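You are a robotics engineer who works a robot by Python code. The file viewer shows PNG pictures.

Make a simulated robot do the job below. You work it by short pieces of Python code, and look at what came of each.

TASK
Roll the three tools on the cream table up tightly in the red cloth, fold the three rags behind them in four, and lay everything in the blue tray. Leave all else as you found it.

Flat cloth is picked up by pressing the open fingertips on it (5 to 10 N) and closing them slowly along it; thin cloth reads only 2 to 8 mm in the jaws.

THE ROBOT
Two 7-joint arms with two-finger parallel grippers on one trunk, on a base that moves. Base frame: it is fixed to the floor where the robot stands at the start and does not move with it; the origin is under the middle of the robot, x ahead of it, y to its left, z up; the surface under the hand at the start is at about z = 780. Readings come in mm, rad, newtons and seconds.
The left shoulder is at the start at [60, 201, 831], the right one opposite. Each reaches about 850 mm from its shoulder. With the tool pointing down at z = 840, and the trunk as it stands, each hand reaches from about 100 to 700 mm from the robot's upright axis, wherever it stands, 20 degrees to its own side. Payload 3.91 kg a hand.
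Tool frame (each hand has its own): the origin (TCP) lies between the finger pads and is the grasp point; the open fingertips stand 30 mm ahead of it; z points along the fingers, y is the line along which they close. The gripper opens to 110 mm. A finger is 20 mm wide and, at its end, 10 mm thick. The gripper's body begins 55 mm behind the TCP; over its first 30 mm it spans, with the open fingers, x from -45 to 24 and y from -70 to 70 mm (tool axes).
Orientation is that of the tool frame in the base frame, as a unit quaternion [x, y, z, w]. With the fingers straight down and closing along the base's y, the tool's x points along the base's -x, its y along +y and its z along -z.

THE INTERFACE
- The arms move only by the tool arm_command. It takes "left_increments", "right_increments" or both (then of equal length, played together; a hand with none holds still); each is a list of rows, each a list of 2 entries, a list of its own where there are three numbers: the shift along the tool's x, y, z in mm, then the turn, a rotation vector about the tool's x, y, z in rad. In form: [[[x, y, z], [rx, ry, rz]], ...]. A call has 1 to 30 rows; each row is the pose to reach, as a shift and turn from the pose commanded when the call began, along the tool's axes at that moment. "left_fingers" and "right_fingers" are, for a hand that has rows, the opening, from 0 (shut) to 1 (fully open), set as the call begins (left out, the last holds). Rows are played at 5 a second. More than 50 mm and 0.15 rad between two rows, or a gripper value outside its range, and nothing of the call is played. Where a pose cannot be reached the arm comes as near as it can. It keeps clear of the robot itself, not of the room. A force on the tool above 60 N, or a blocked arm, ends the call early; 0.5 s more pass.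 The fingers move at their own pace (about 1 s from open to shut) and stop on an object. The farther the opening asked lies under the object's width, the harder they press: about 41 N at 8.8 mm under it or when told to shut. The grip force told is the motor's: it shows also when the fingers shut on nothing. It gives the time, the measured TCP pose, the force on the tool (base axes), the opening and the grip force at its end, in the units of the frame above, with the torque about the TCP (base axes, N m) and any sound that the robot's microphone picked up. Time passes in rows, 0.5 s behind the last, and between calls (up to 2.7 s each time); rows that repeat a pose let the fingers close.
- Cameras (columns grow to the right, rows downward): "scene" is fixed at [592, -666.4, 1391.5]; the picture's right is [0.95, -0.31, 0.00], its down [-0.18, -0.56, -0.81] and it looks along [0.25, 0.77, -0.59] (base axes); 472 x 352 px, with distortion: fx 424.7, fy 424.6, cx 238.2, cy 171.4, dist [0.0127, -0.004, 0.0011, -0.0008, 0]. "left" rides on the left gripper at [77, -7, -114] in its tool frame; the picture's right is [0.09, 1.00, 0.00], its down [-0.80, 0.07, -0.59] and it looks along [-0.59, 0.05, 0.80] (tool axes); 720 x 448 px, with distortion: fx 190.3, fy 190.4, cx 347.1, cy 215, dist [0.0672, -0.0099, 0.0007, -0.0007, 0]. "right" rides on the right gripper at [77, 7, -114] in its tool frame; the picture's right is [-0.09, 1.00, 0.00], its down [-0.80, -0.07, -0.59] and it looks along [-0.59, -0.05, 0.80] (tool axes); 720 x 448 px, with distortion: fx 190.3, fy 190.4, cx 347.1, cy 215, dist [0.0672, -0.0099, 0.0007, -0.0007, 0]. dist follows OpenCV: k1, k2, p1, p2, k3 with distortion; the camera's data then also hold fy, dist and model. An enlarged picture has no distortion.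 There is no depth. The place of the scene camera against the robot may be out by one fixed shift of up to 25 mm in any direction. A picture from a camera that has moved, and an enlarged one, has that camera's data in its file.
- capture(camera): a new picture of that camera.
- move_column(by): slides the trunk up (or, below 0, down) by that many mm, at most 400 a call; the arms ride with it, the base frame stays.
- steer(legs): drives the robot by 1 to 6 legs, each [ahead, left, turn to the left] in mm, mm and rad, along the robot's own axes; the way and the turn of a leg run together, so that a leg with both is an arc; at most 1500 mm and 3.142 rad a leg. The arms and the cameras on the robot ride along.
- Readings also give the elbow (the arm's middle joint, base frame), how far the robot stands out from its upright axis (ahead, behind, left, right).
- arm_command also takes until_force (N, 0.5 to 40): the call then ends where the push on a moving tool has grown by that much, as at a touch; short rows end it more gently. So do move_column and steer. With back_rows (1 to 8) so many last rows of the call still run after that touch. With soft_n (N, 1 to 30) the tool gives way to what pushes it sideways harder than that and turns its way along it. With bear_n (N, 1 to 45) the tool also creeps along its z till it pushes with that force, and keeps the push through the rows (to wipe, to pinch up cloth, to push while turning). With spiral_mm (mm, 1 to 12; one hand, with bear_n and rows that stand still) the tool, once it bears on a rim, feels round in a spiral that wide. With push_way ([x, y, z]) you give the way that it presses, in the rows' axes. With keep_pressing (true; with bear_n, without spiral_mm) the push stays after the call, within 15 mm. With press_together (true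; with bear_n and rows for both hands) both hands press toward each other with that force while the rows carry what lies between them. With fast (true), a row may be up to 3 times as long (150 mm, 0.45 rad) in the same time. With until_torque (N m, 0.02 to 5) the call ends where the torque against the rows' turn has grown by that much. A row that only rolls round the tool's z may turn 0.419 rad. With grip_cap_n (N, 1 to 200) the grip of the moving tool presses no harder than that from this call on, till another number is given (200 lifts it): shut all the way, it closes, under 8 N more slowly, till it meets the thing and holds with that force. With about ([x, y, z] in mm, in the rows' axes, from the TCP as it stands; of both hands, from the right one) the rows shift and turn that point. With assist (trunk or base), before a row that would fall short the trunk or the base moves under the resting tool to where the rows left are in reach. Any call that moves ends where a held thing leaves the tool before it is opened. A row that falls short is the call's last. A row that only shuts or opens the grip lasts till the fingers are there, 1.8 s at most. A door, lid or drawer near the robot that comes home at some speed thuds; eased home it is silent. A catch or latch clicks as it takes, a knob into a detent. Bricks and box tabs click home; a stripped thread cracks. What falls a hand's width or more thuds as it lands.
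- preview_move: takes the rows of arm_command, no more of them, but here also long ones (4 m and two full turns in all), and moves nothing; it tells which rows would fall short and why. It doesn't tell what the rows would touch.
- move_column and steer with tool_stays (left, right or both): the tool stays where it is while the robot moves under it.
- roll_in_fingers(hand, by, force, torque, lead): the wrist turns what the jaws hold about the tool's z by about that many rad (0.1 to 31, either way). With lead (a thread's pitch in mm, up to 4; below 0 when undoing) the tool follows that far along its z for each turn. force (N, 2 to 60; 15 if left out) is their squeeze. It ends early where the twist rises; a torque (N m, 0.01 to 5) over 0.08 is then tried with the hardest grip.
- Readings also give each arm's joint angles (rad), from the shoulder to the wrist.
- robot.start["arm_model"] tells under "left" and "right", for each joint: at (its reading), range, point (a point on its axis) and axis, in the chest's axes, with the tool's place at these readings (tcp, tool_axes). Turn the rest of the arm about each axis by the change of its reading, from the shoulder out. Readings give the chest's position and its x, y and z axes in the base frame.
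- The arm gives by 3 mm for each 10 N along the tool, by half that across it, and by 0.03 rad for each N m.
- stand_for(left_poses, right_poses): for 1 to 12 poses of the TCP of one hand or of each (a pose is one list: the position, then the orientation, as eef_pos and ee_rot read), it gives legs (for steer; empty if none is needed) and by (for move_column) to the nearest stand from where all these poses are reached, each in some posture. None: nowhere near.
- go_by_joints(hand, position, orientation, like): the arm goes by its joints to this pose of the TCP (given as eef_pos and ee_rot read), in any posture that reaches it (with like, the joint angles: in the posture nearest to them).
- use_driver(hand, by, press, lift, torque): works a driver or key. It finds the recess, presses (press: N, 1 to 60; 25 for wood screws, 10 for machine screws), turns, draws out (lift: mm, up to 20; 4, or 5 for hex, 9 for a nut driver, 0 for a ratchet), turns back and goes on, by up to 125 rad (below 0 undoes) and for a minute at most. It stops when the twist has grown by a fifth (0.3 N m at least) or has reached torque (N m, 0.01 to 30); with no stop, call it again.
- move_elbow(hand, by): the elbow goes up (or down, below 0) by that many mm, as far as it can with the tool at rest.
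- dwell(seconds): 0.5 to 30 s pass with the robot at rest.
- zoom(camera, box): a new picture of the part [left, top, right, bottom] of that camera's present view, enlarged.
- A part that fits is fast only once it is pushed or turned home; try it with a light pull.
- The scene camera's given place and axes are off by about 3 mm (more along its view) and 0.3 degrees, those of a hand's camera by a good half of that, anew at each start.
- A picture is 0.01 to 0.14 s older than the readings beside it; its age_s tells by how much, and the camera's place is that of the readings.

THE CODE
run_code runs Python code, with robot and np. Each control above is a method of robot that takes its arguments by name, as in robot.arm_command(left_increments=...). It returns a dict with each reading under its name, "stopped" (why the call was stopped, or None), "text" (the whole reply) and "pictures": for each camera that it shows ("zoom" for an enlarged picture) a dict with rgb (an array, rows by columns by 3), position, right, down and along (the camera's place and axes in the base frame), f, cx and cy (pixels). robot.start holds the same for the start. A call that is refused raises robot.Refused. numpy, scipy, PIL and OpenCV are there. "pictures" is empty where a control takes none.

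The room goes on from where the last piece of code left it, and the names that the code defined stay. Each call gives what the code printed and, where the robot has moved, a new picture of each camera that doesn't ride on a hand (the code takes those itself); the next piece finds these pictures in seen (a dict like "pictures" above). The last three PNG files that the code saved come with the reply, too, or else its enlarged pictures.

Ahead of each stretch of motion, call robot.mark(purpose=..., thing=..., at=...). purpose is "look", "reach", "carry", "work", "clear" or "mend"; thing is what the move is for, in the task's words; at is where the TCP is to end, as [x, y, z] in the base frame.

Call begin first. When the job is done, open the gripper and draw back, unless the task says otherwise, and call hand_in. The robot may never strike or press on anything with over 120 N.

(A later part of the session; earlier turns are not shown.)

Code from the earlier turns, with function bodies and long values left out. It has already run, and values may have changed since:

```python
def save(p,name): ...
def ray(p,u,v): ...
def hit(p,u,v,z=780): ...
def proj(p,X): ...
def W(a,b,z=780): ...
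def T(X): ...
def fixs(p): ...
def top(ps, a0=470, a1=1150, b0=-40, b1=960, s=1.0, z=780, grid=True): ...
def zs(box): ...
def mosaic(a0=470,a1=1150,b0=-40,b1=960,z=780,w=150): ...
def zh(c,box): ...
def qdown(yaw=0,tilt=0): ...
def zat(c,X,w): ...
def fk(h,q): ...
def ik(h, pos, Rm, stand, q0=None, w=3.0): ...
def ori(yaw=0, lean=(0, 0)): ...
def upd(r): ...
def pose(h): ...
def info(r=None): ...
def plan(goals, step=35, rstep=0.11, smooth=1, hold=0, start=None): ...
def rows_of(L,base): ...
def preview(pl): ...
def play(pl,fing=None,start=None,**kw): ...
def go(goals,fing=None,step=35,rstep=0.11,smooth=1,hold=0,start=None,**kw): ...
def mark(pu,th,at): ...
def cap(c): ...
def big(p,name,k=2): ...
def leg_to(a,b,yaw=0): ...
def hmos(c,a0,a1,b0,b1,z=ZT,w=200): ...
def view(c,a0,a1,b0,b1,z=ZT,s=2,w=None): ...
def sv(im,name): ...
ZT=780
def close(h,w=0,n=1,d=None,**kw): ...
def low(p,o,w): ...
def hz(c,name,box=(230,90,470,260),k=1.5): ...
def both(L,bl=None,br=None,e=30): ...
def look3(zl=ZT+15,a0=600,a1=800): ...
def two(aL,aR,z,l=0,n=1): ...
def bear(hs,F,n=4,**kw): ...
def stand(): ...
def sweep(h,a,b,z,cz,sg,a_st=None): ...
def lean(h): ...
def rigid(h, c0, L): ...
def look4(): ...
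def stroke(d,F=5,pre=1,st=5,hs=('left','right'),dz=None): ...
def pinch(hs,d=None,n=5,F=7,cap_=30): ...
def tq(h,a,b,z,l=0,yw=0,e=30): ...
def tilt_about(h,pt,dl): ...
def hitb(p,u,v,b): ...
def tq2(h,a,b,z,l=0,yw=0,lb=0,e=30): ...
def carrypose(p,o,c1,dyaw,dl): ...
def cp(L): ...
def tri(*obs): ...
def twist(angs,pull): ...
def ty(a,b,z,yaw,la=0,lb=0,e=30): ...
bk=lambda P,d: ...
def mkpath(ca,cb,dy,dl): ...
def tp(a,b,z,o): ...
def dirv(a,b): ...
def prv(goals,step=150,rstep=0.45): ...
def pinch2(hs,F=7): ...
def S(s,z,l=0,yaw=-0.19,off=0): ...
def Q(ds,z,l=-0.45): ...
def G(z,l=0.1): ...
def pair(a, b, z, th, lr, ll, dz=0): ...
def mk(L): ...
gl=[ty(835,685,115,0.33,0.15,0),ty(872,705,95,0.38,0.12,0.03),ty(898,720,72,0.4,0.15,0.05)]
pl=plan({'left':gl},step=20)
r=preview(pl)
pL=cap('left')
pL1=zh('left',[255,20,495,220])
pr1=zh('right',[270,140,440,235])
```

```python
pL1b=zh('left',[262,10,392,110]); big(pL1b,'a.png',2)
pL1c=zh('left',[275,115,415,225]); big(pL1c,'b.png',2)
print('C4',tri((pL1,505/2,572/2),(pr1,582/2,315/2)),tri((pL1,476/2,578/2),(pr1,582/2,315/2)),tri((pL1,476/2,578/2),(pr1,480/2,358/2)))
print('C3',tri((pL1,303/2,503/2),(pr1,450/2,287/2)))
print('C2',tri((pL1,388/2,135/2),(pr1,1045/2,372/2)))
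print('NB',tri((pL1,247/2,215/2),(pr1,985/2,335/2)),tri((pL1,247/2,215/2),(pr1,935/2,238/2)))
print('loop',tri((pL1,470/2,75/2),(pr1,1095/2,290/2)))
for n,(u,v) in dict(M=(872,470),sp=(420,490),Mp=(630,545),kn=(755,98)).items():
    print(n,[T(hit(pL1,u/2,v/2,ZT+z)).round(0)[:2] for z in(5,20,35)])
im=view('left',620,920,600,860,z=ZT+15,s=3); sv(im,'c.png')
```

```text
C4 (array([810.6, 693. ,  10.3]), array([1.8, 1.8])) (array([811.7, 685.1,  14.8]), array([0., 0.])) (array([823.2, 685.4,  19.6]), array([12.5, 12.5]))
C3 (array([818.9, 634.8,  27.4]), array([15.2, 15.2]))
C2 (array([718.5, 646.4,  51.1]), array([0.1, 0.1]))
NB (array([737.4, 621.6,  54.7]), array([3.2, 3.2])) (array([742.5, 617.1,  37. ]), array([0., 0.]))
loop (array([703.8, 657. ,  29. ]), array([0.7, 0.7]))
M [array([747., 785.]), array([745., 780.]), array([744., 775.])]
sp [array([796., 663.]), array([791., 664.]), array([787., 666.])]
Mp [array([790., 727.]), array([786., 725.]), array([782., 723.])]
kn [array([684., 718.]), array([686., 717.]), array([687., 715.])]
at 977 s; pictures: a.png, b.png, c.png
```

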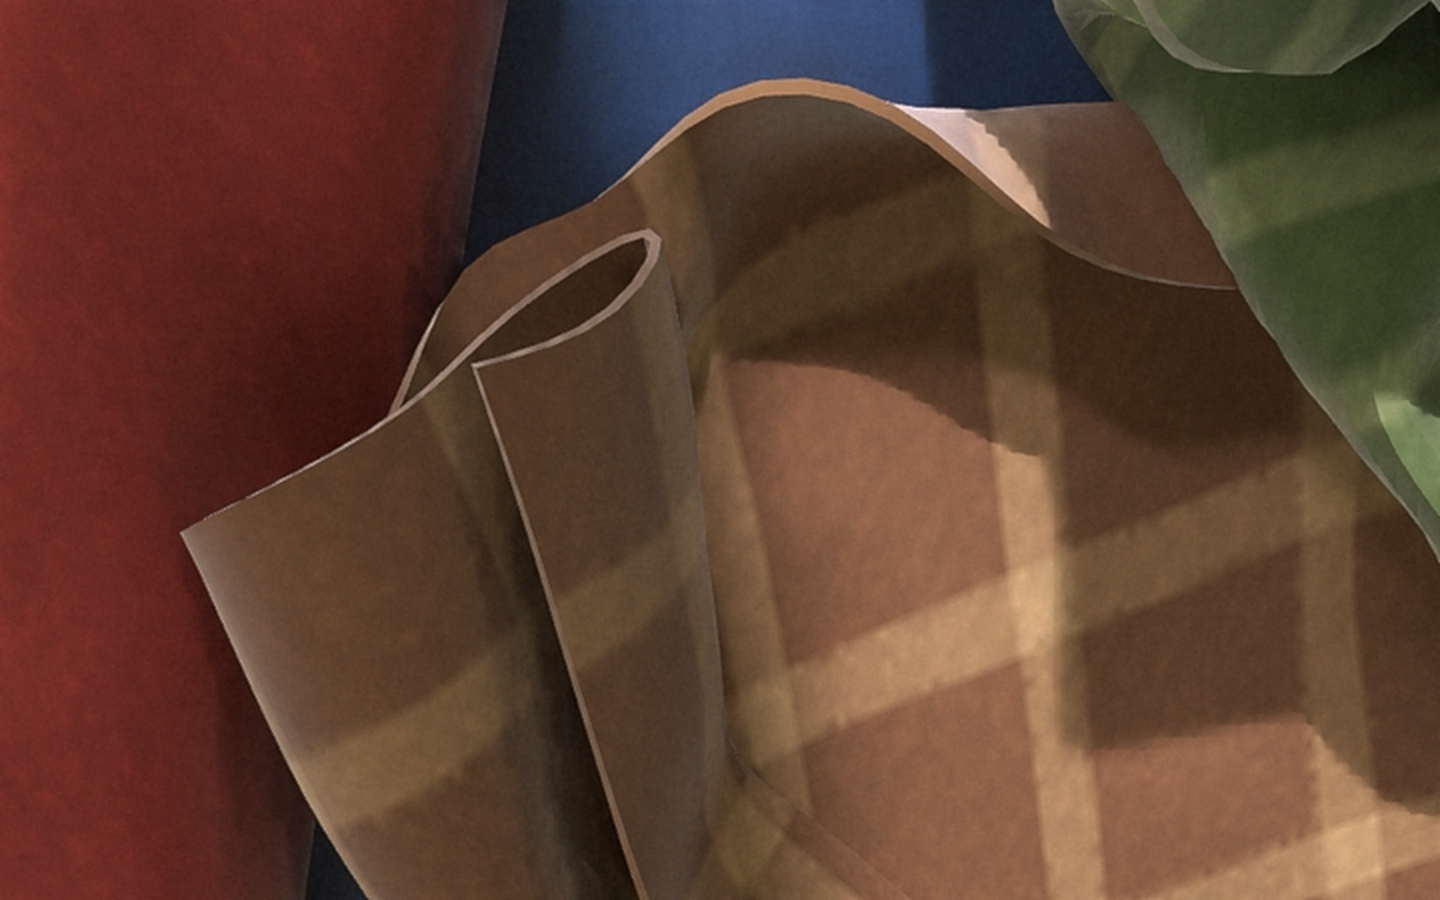

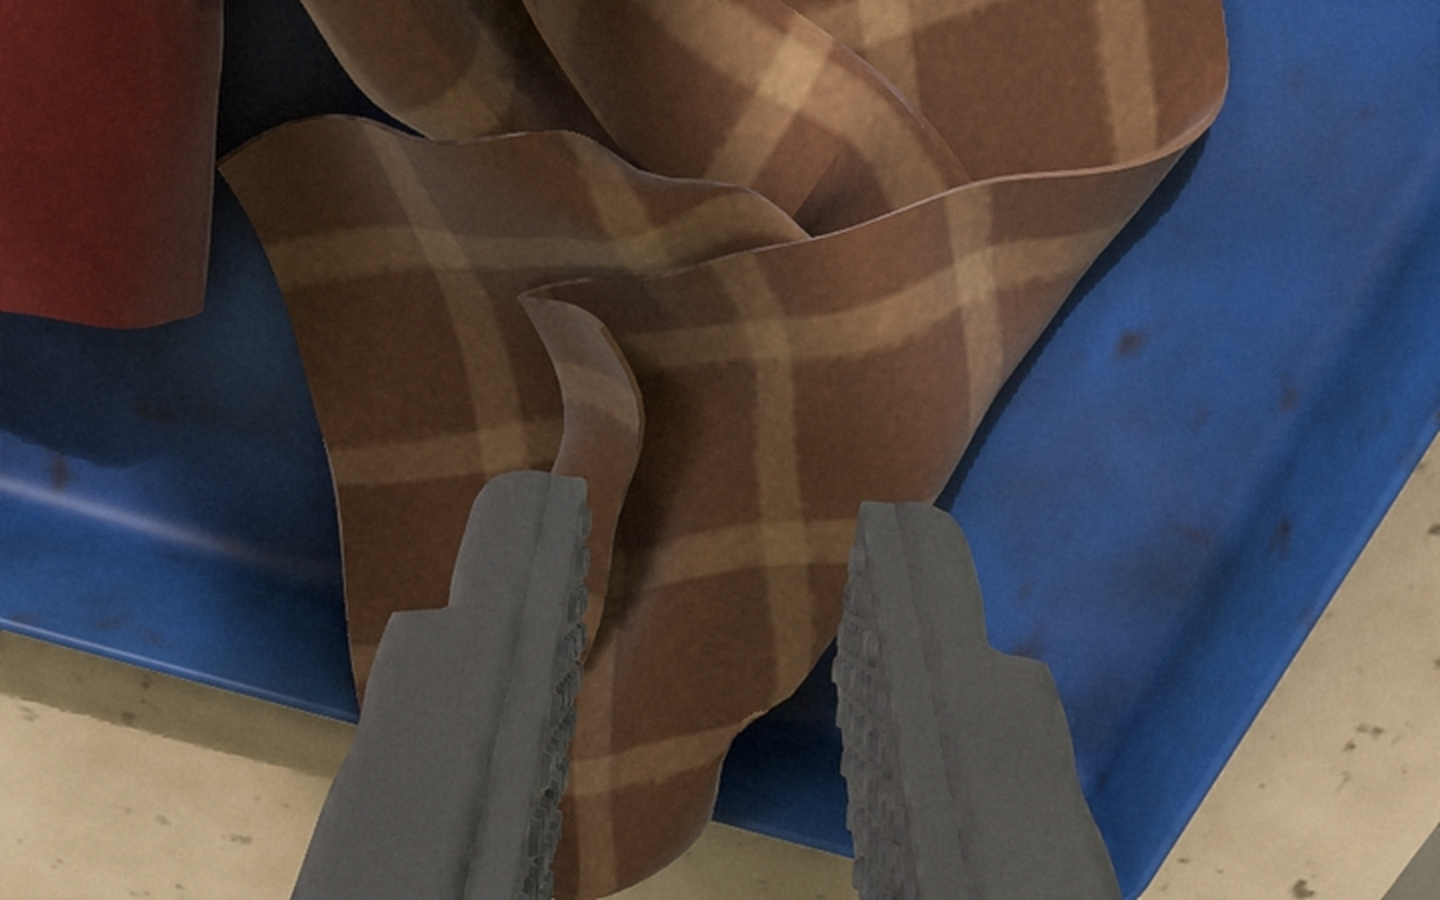

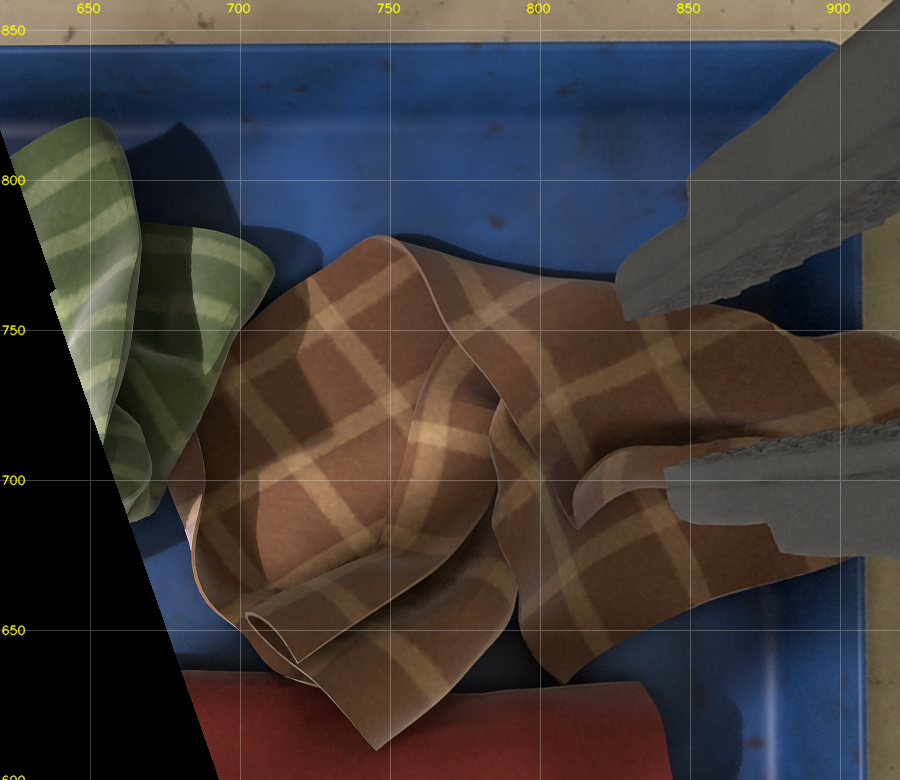

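```python
U=np.array([0.82,0.57]); V=np.array([-0.57,0.82])
pLa=pL1b; pLa_full=pL1
g=ty(725,655,36,0.57,-0.57*0.3,0.82*0.3)
gl=[ty(755,680,120,0.45,-0.08,0.12),bk(g,42)]
pl=plan({'left':gl},step=28)
r=preview(pl)
if 'every row' in r['text']:
    mark('mend','brown rag',g[0]); play(pl,fing={'left':24}); info()
    pL1=zh('left',[270,100,440,210]); big(pL1,'a.png',2)
    pr1=zh('right',[330,140,440,215]); big(pr1,'c.png',2)
```

```text
preview: every row is in reach
["left joints allow a turn about the tool's z of: [3.84, -3.491]", 'stops so far: 1']
t=979.2 stop=None
 left: [737.  636.8 885.7] z[-0.17  0.24 -0.96] x[-0.84 -0.54  0.02] F[0.1 0.8 0.4] w=23.5 g=0.0 q=[ 0.17  0.74 -0.06  1.4  -0.66  1.12  0.6 ]
 right: [789.8 480.4 923.3] z[ 0.    0.64 -0.77] x[ 0.03 -0.77 -0.64] F[-0.2  0.5  1.7] w=25.6 g=0.1 q=[-0.32  1.18  0.44  1.13 -0.22  0.64 -0.88]
at 979 s; pictures: scene, a.png, c.png
```

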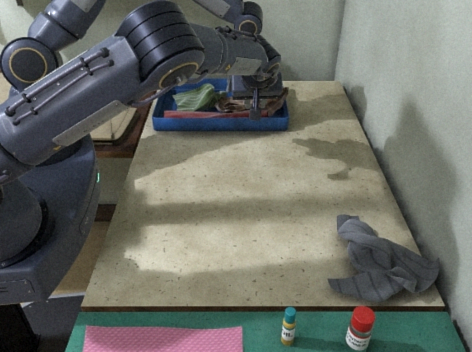

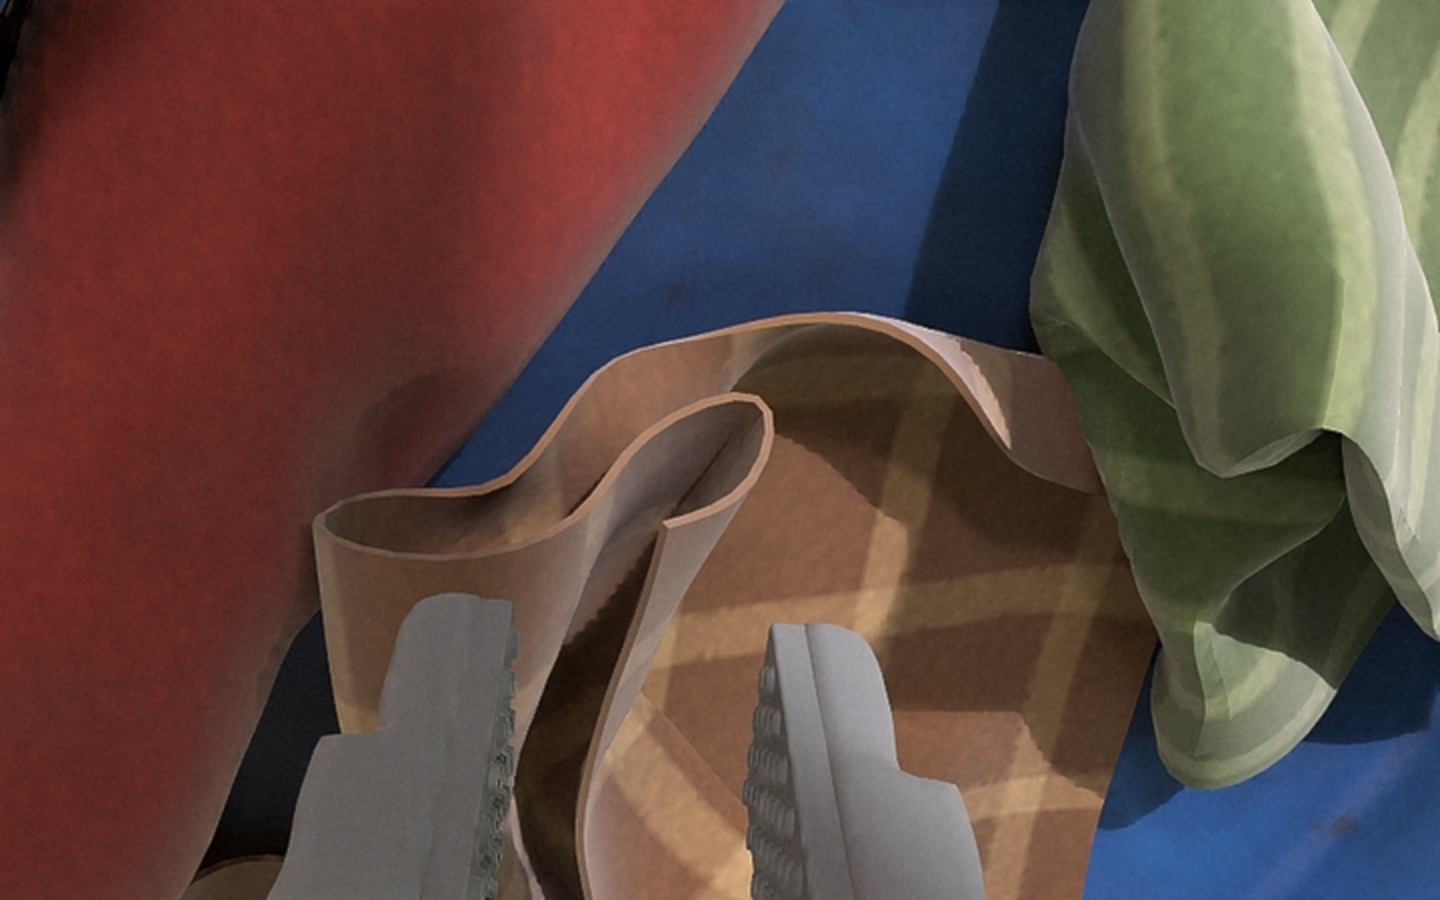

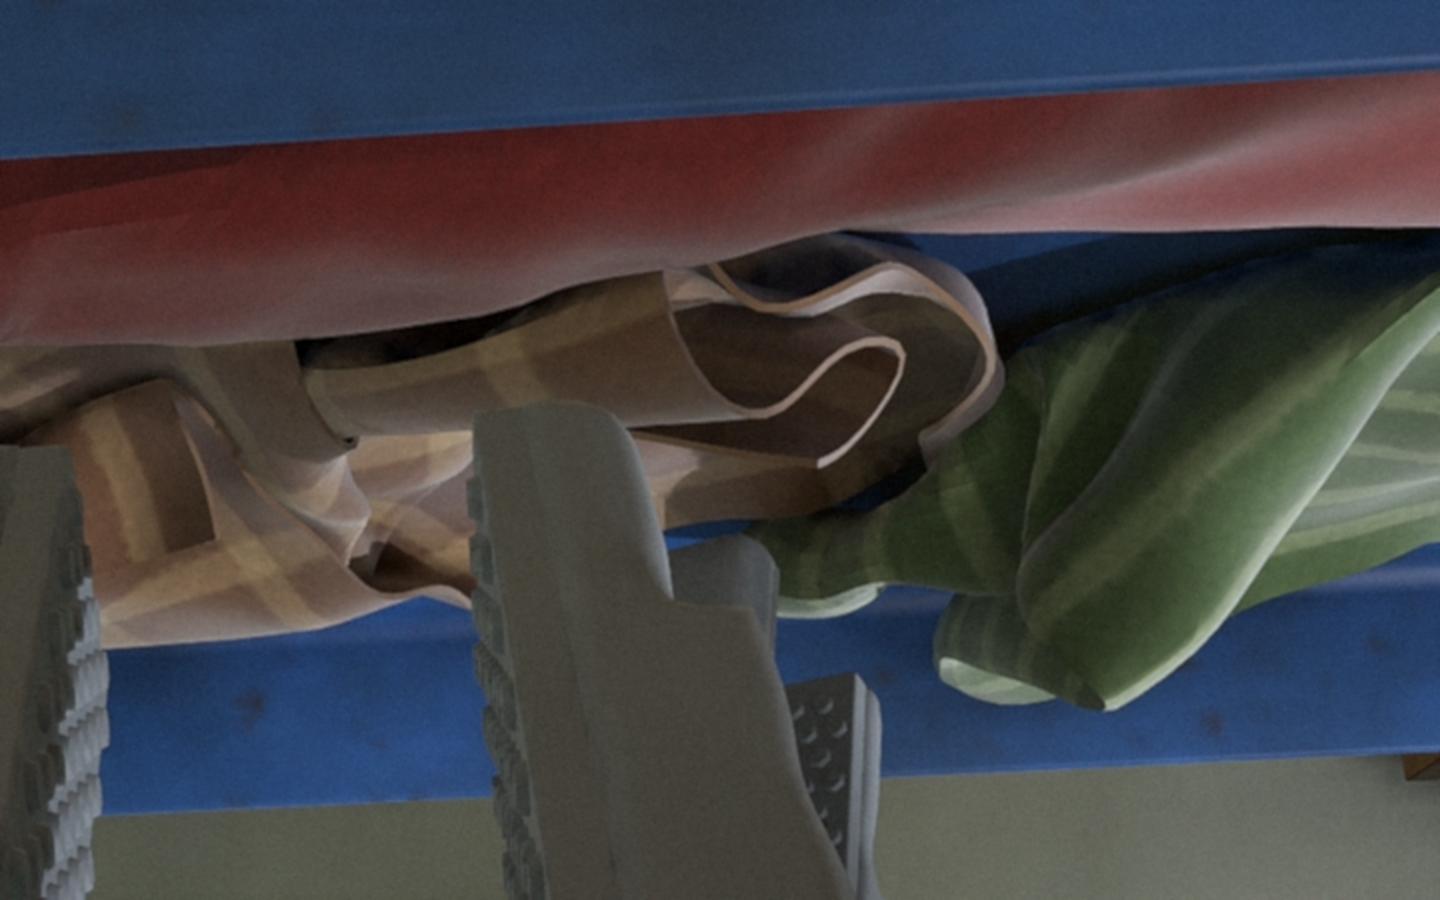

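```python
pts={'C2':tri((pL1,664/2,523/2),(pr1,820/2,466/2)),'hump':tri((pL1,565/2,522/2),(pr1,770/2,413/2)),'NB':tri((pL1,316/2,520/2),(pr1,664/2,272/2)),'loop':tri((pL1,765/2,405/2),(pr1,900/2,347/2)),'hem2':tri((pL1,612/2,685/2),(pr1,690/2,445/2))}
def loc(gp,t):
    X=W(t[0],t[1],ZT+t[2]); v=gp[1].inv().apply(X-gp[0]); v[2]-=30; return v.round(1)
for k,(t,e) in pts.items(): print(k,t,e,loc(g,t))
```

```text
C2 [719.  644.8  52.7] [0. 0.] [ 10.7  -0.2 -17.4]
hump [726.1 637.4  47.6] [0.4 0.4] [  8.7 -11.3 -15.5]
NB [742.6 616.5  37.4] [0. 0.] [  6.  -39.6 -13.6]
loop [703.1 658.6  28.9] [0.4 0.4] [16.4 12.1 11.3]
hem2 [737.3 653.8  46. ] [2.7 2.7] [ -9.6  -4.3 -11.9]
at 979 s; pictures: none, as the robot has not moved
```

```python
g=ty(723.5,653.5,38,0.57,-0.57*0.3,0.82*0.3)
mark('mend','brown rag',g[0])
go({'left':[bk(g,22)+(3,),g+(3,)]},fing={'left':16},step=12); info()
pL1=zh('left',[290,130,420,215]); big(pL1,'a.png',2)
pr1=zh('right',[330,140,440,215]); big(pr1,'c.png',2)
```

```text
["left joints allow a turn about the tool's z of: [3.84, -3.491]", 'stops so far: 1']
t=981.2 stop=None
 left: [728.8 646.6 846.2] z[-0.17  0.24 -0.95] x[-0.84 -0.54  0.01] F[0.1 0.3 0.4] w=15.5 g=0.0 q=[ 0.2   0.79 -0.08  1.43 -0.69  1.03  0.62]
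 right: [789.9 480.4 923.3] z[ 0.    0.64 -0.77] x[ 0.03 -0.77 -0.64] F[-0.1  0.6  1.6] w=25.6 g=0.2 q=[-0.32  1.18  0.44  1.13 -0.22  0.64 -0.88]
at 981 s; pictures: scene, a.png, c.png
```

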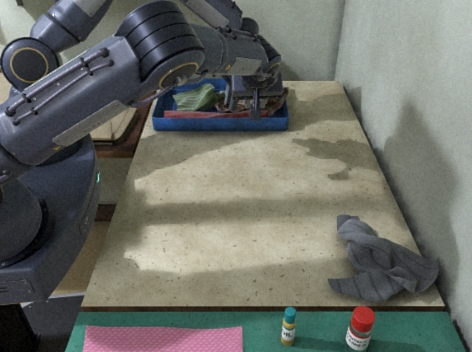

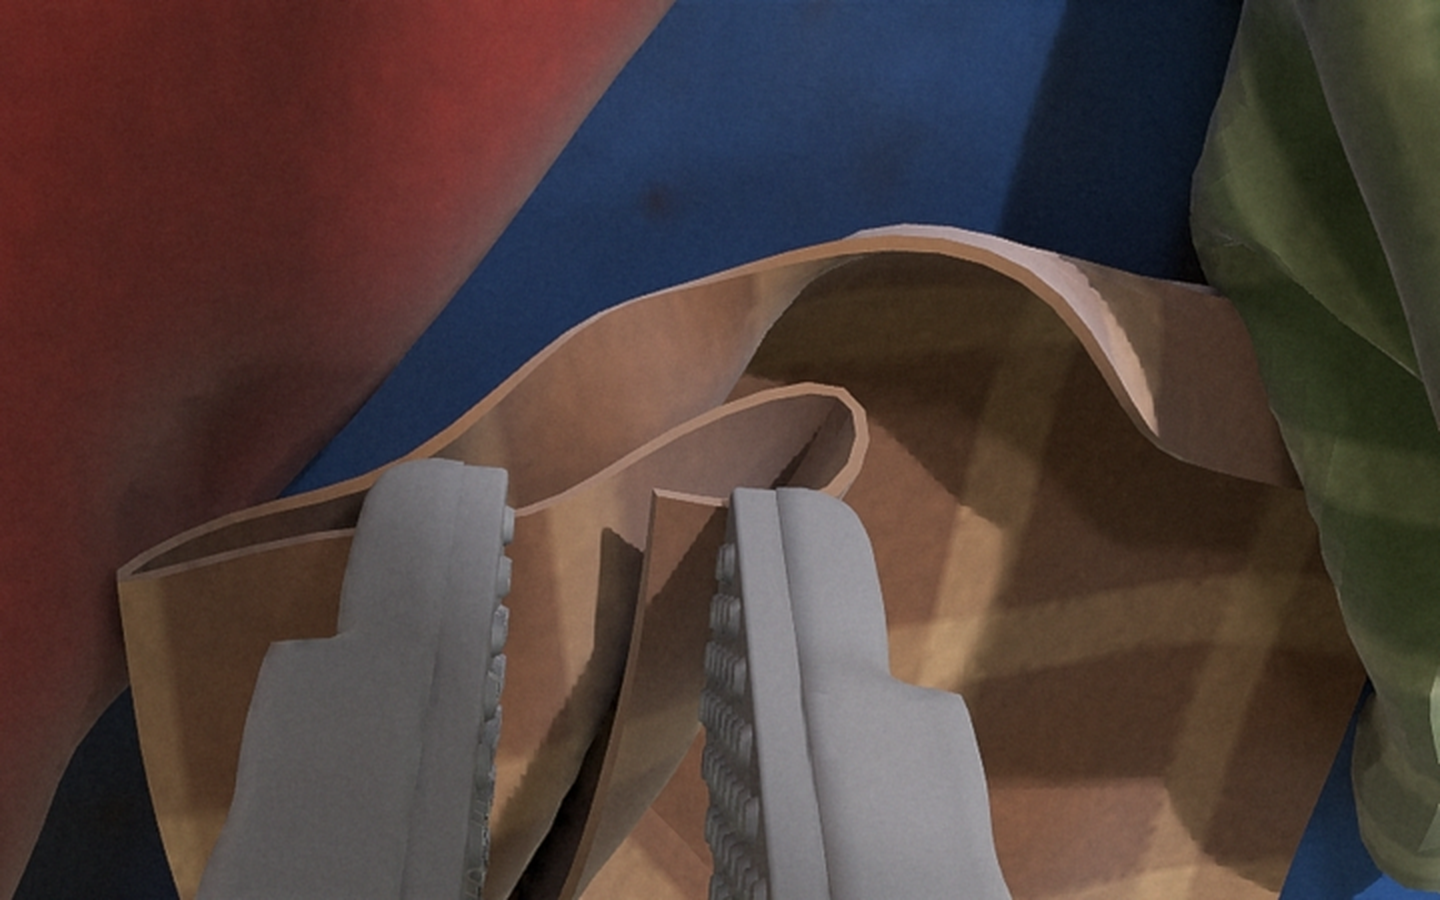

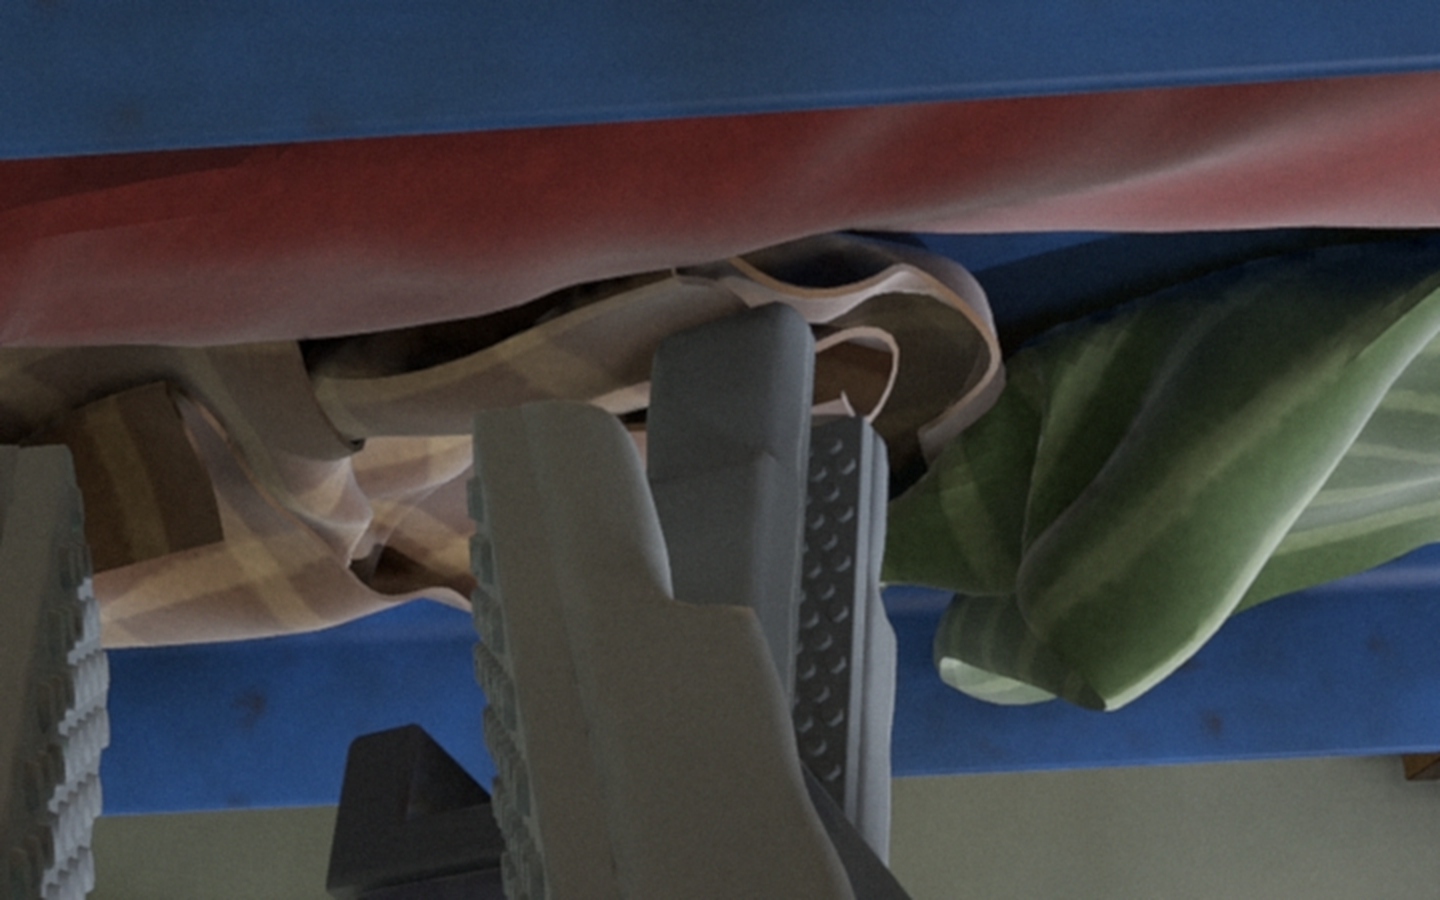

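```python
g=ty(723.5-0.57*5,653.5+0.82*5,35,0.57,-0.57*0.55,0.82*0.55)
g0=ty(723.5,653.5,41,0.57,-0.57*0.52,0.82*0.52)
mark('mend','brown rag',g[0])
go({'left':[g0+(3,),g+(2,)]},step=12,rstep=0.08); info()
pL1=zh('left',[290,130,420,215]); big(pL1,'a.png',2)
pr1=zh('right',[330,140,440,215]); big(pr1,'c.png',2)
```

```text
["left joints allow a turn about the tool's z of: [3.84, -3.142]", 'stops so far: 1']
t=982.8 stop=None
 left: [730.  644.4 841.1] z[-0.29  0.43 -0.85] x[-0.84 -0.54  0.01] F[-0.1  0.3  0.1] w=15.5 g=0.0 q=[ 0.07  0.9  -0.19  1.38 -0.8   1.15  0.76]
 right: [790.  480.3 923.3] z[ 0.    0.64 -0.77] x[ 0.03 -0.77 -0.64] F[-0.1  0.5  1.9] w=25.6 g=0.0 q=[-0.32  1.18  0.44  1.13 -0.22  0.64 -0.88]
at 983 s; pictures: scene, a.png, c.png
```

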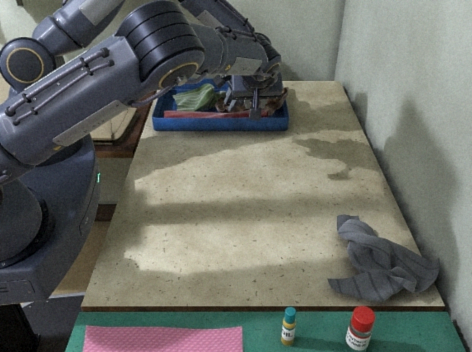

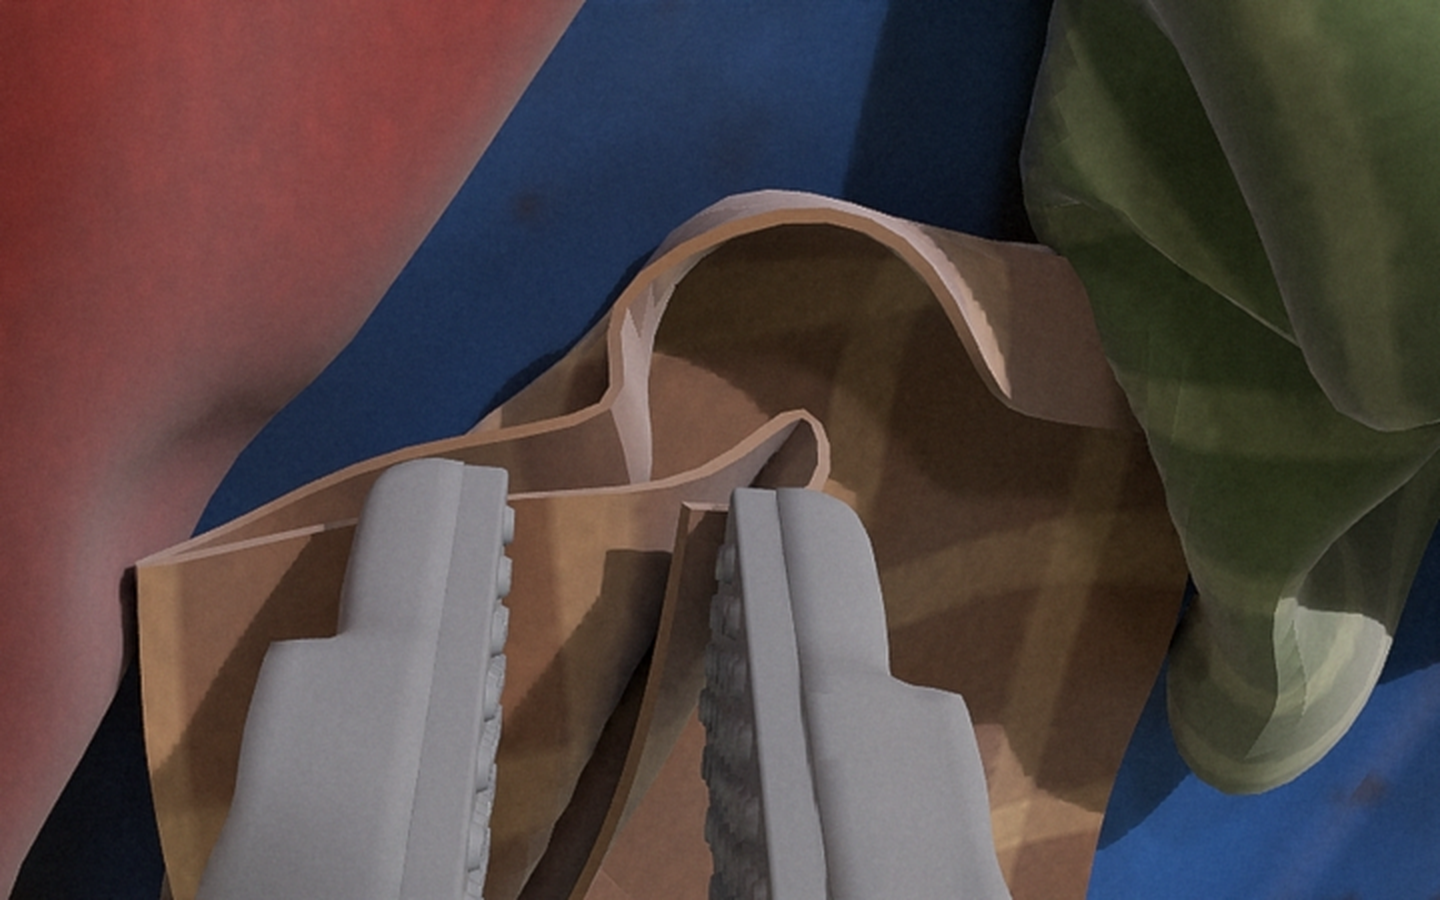

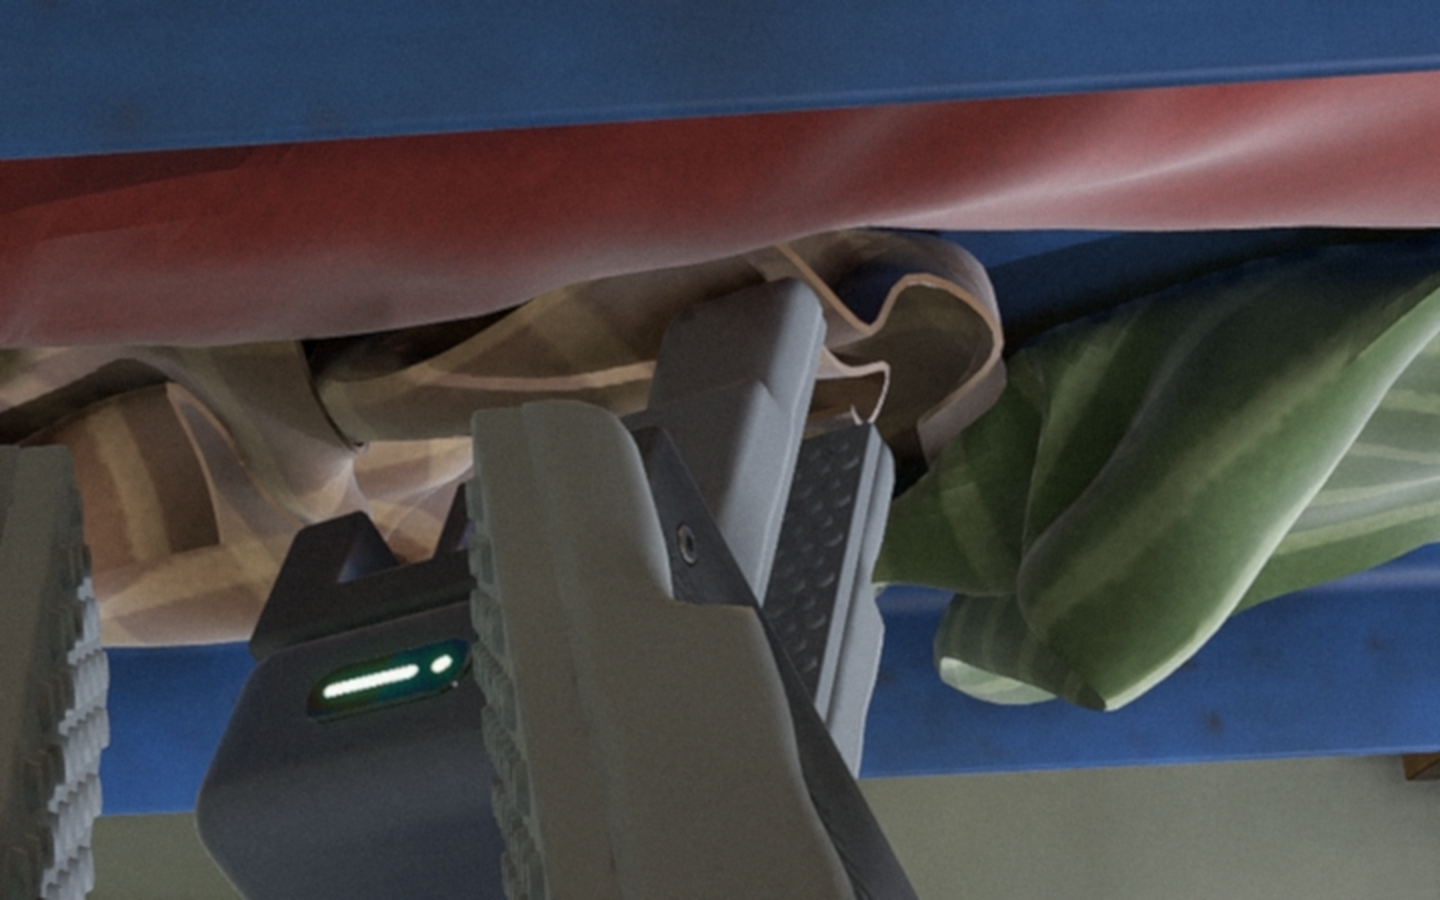

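```python
g0=ty(723.5,653.5,56,0.57,-0.57*0.3,0.82*0.3)
mark('mend','brown rag',g0[0])
go({'left':[g0+(3,)]},step=12,rstep=0.08); info()
pL1=zh('left',[290,130,420,215]); big(pL1,'a.png',2)
pr1=zh('right',[330,140,440,215]); big(pr1,'c.png',2)
```

```text
["left joints allow a turn about the tool's z of: [3.84, -3.491]", 'stops so far: 1']
t=984.4 stop=None
 left: [728.3 647.  864.6] z[-0.17  0.25 -0.96] x[-0.84 -0.54  0.01] F[0.1 0.1 0. ] w=15.5 g=0.1 q=[ 0.2   0.75 -0.07  1.44 -0.69  1.06  0.61]
 right: [790.1 480.3 923.3] z[ 0.    0.64 -0.77] x[ 0.03 -0.77 -0.64] F[0.1 0.7 1.7] w=25.6 g=0.1 q=[-0.32  1.18  0.44  1.13 -0.22  0.64 -0.88]
at 984 s; pictures: scene, a.png, c.png
```

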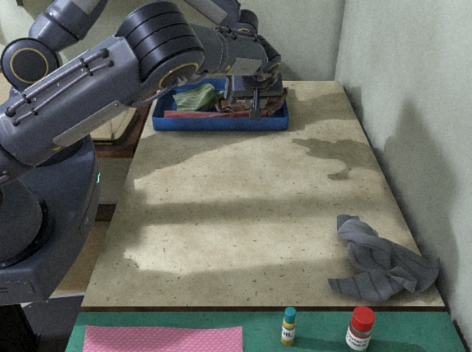

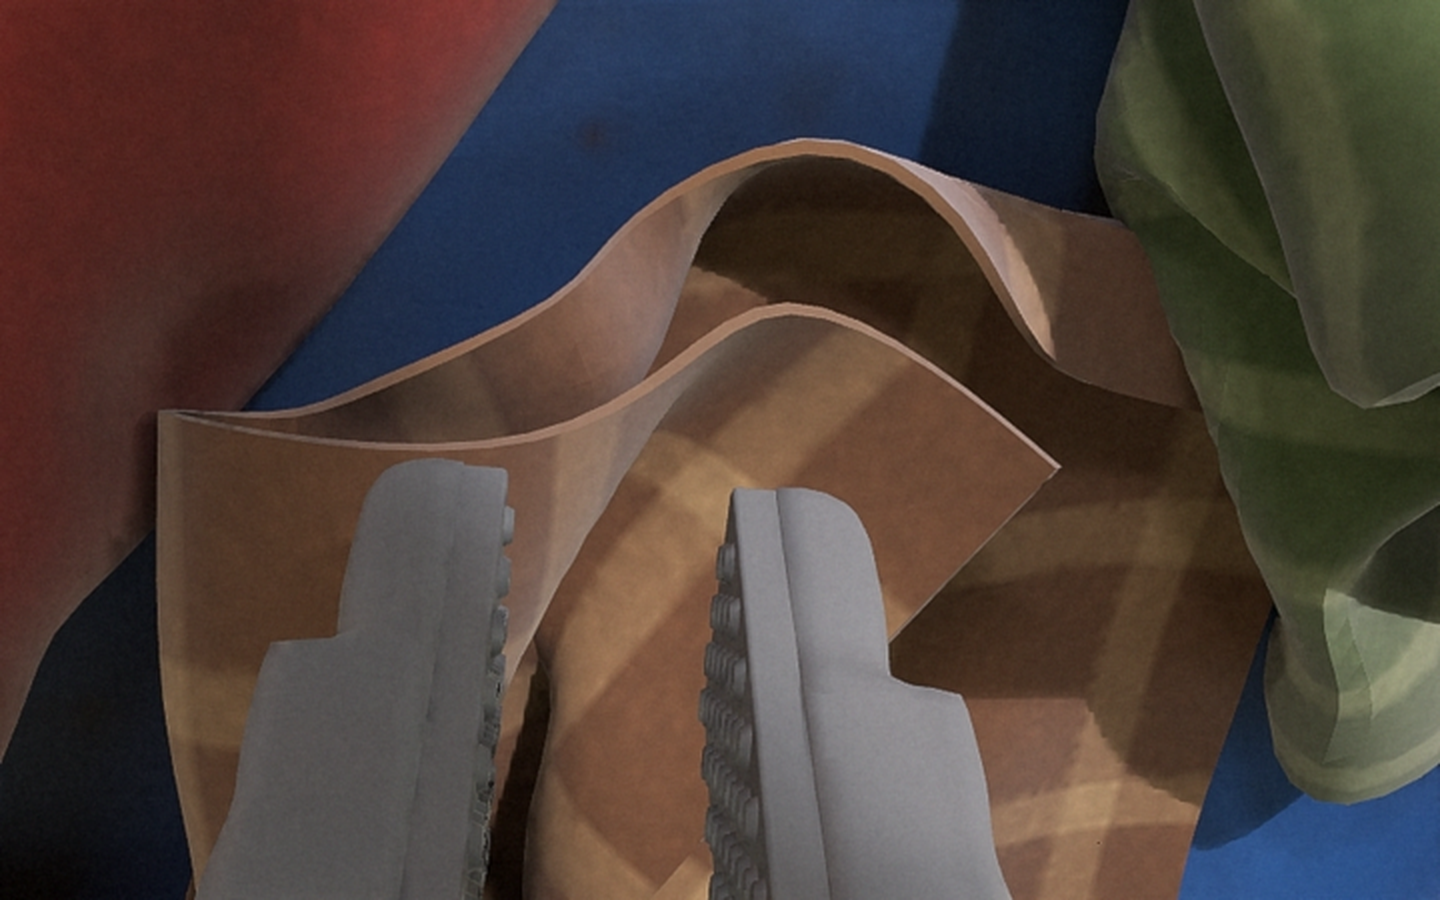

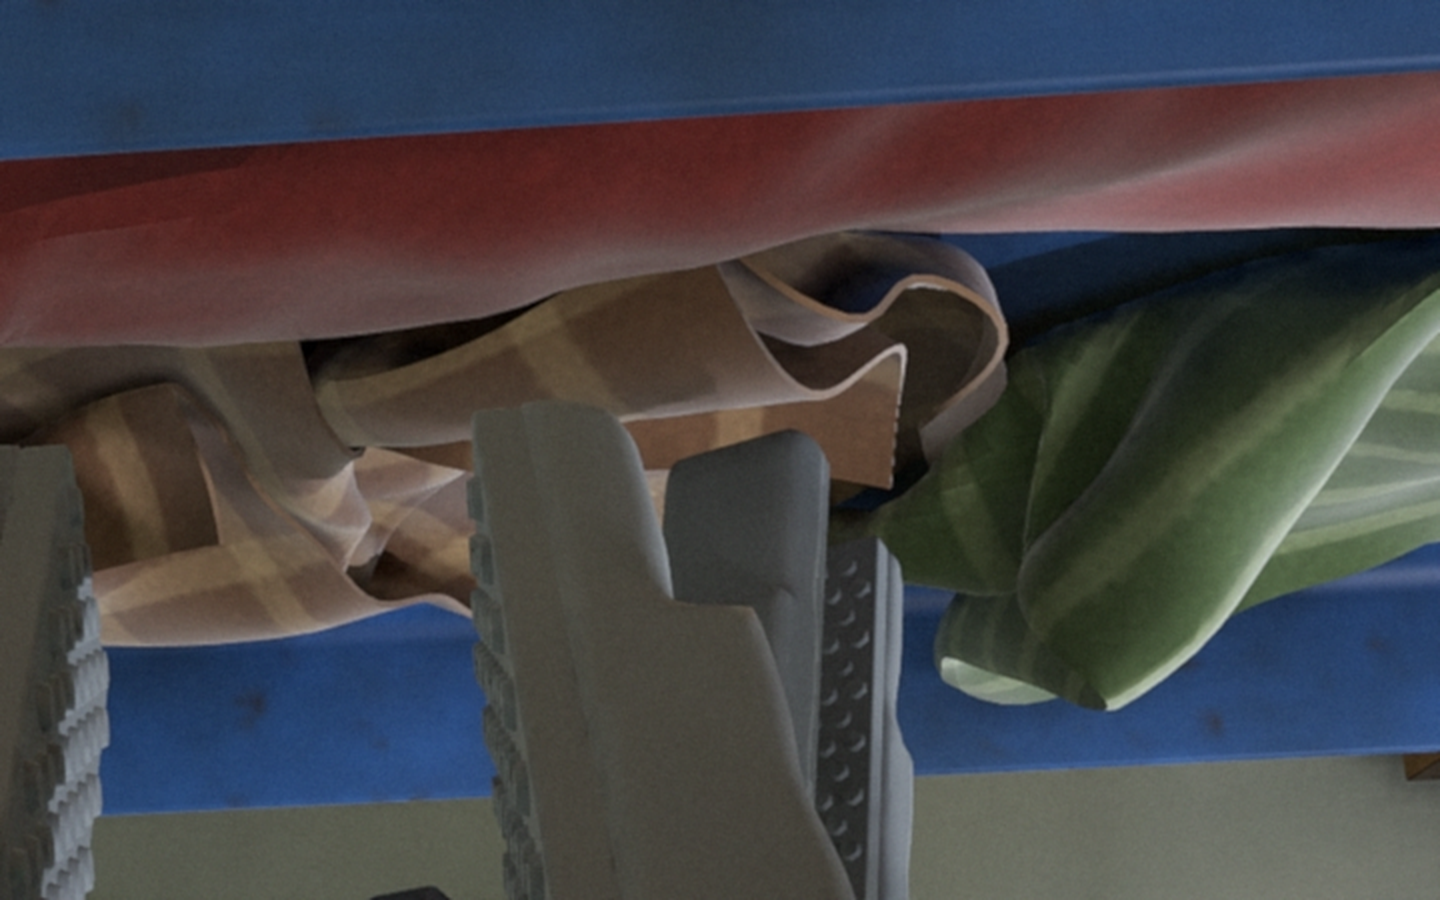

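```python
pts={'C2':tri((pL1,1058/2,467/2),(pr1,892/2,487/2)),'valley':tri((pL1,790/2,308/2),(pr1,902/2,347/2)),'hump':tri((pL1,540/2,437/2),(pr1,815/2,393/2)),'NB':tri((pL1,160/2,412/2),(pr1,720/2,264/2)),'L1':tri((pL1,1055/2,362/2),(pr1,922/2,435/2)),'L1v':tri((pL1,810/2,145/2),(pr1,1000/2,345/2))}
for k,(t,e) in pts.items(): print(k,t,e)
pL=cap('left'); big(pL,'a.png',2)
```

```text
C2 [697.1 694.6  35.3] [0.2 0.2]
valley [700.4 667.3  24.6] [0.2 0.2]
hump [718.8 646.   41.4] [0.3 0.3]
NB [734.8 620.7  34.5] [0. 0.]
L1 [690.8 693.6  26.7] [0.7 0.7]
L1v [688.7 656.8  30. ] [0.4 0.4]
at 984 s; pictures: a.png
```

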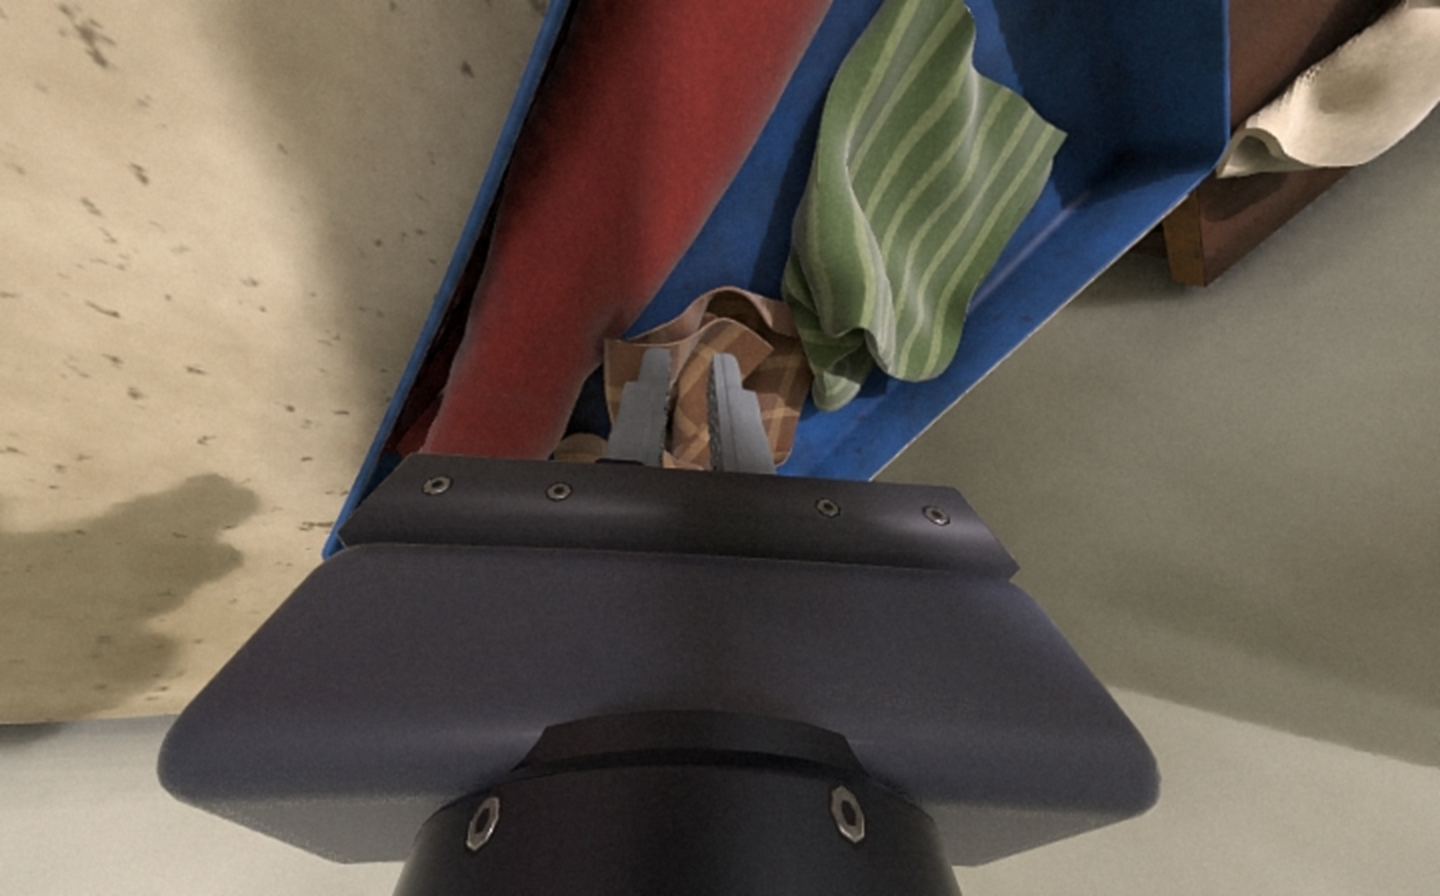

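```python
gl=[ty(735,660,90,0.5,-0.1,0.15),ty(790,690,115,0.4,0,0)]
mark('mend','brown rag',gl[-1][0])
go({'left':gl},step=28,fing={'left':40}); info()
pL1=zh('left',[255,20,495,220]); big(pL1,'b.png',2)
im=view('left',620,920,600,860,z=ZT+15,s=3); sv(im,'c.png')
pr1=zh('right',[270,140,440,235]); big(pr1,'a.png',2)
```

```text
["left joints allow a turn about the tool's z of: [3.316, -3.491]", 'stops so far: 1']
t=986.3 stop=None
 left: [790.1 689.4 924.6] z[-0.01 -0.   -1.  ] x[-0.92 -0.39  0.01] F[-0.3  0.1 -0.1] w=39.7 g=0.2 q=[ 0.39  0.78  0.12  1.05 -0.45  1.24  0.1 ]
 right: [790.  480.3 923.3] z[ 0.    0.64 -0.77] x[ 0.03 -0.77 -0.64] F[0.1 0.7 1.8] w=25.6 g=0.0 q=[-0.32  1.18  0.44  1.13 -0.22  0.64 -0.88]
at 986 s; pictures: scene, b.png, c.png, a.png
```

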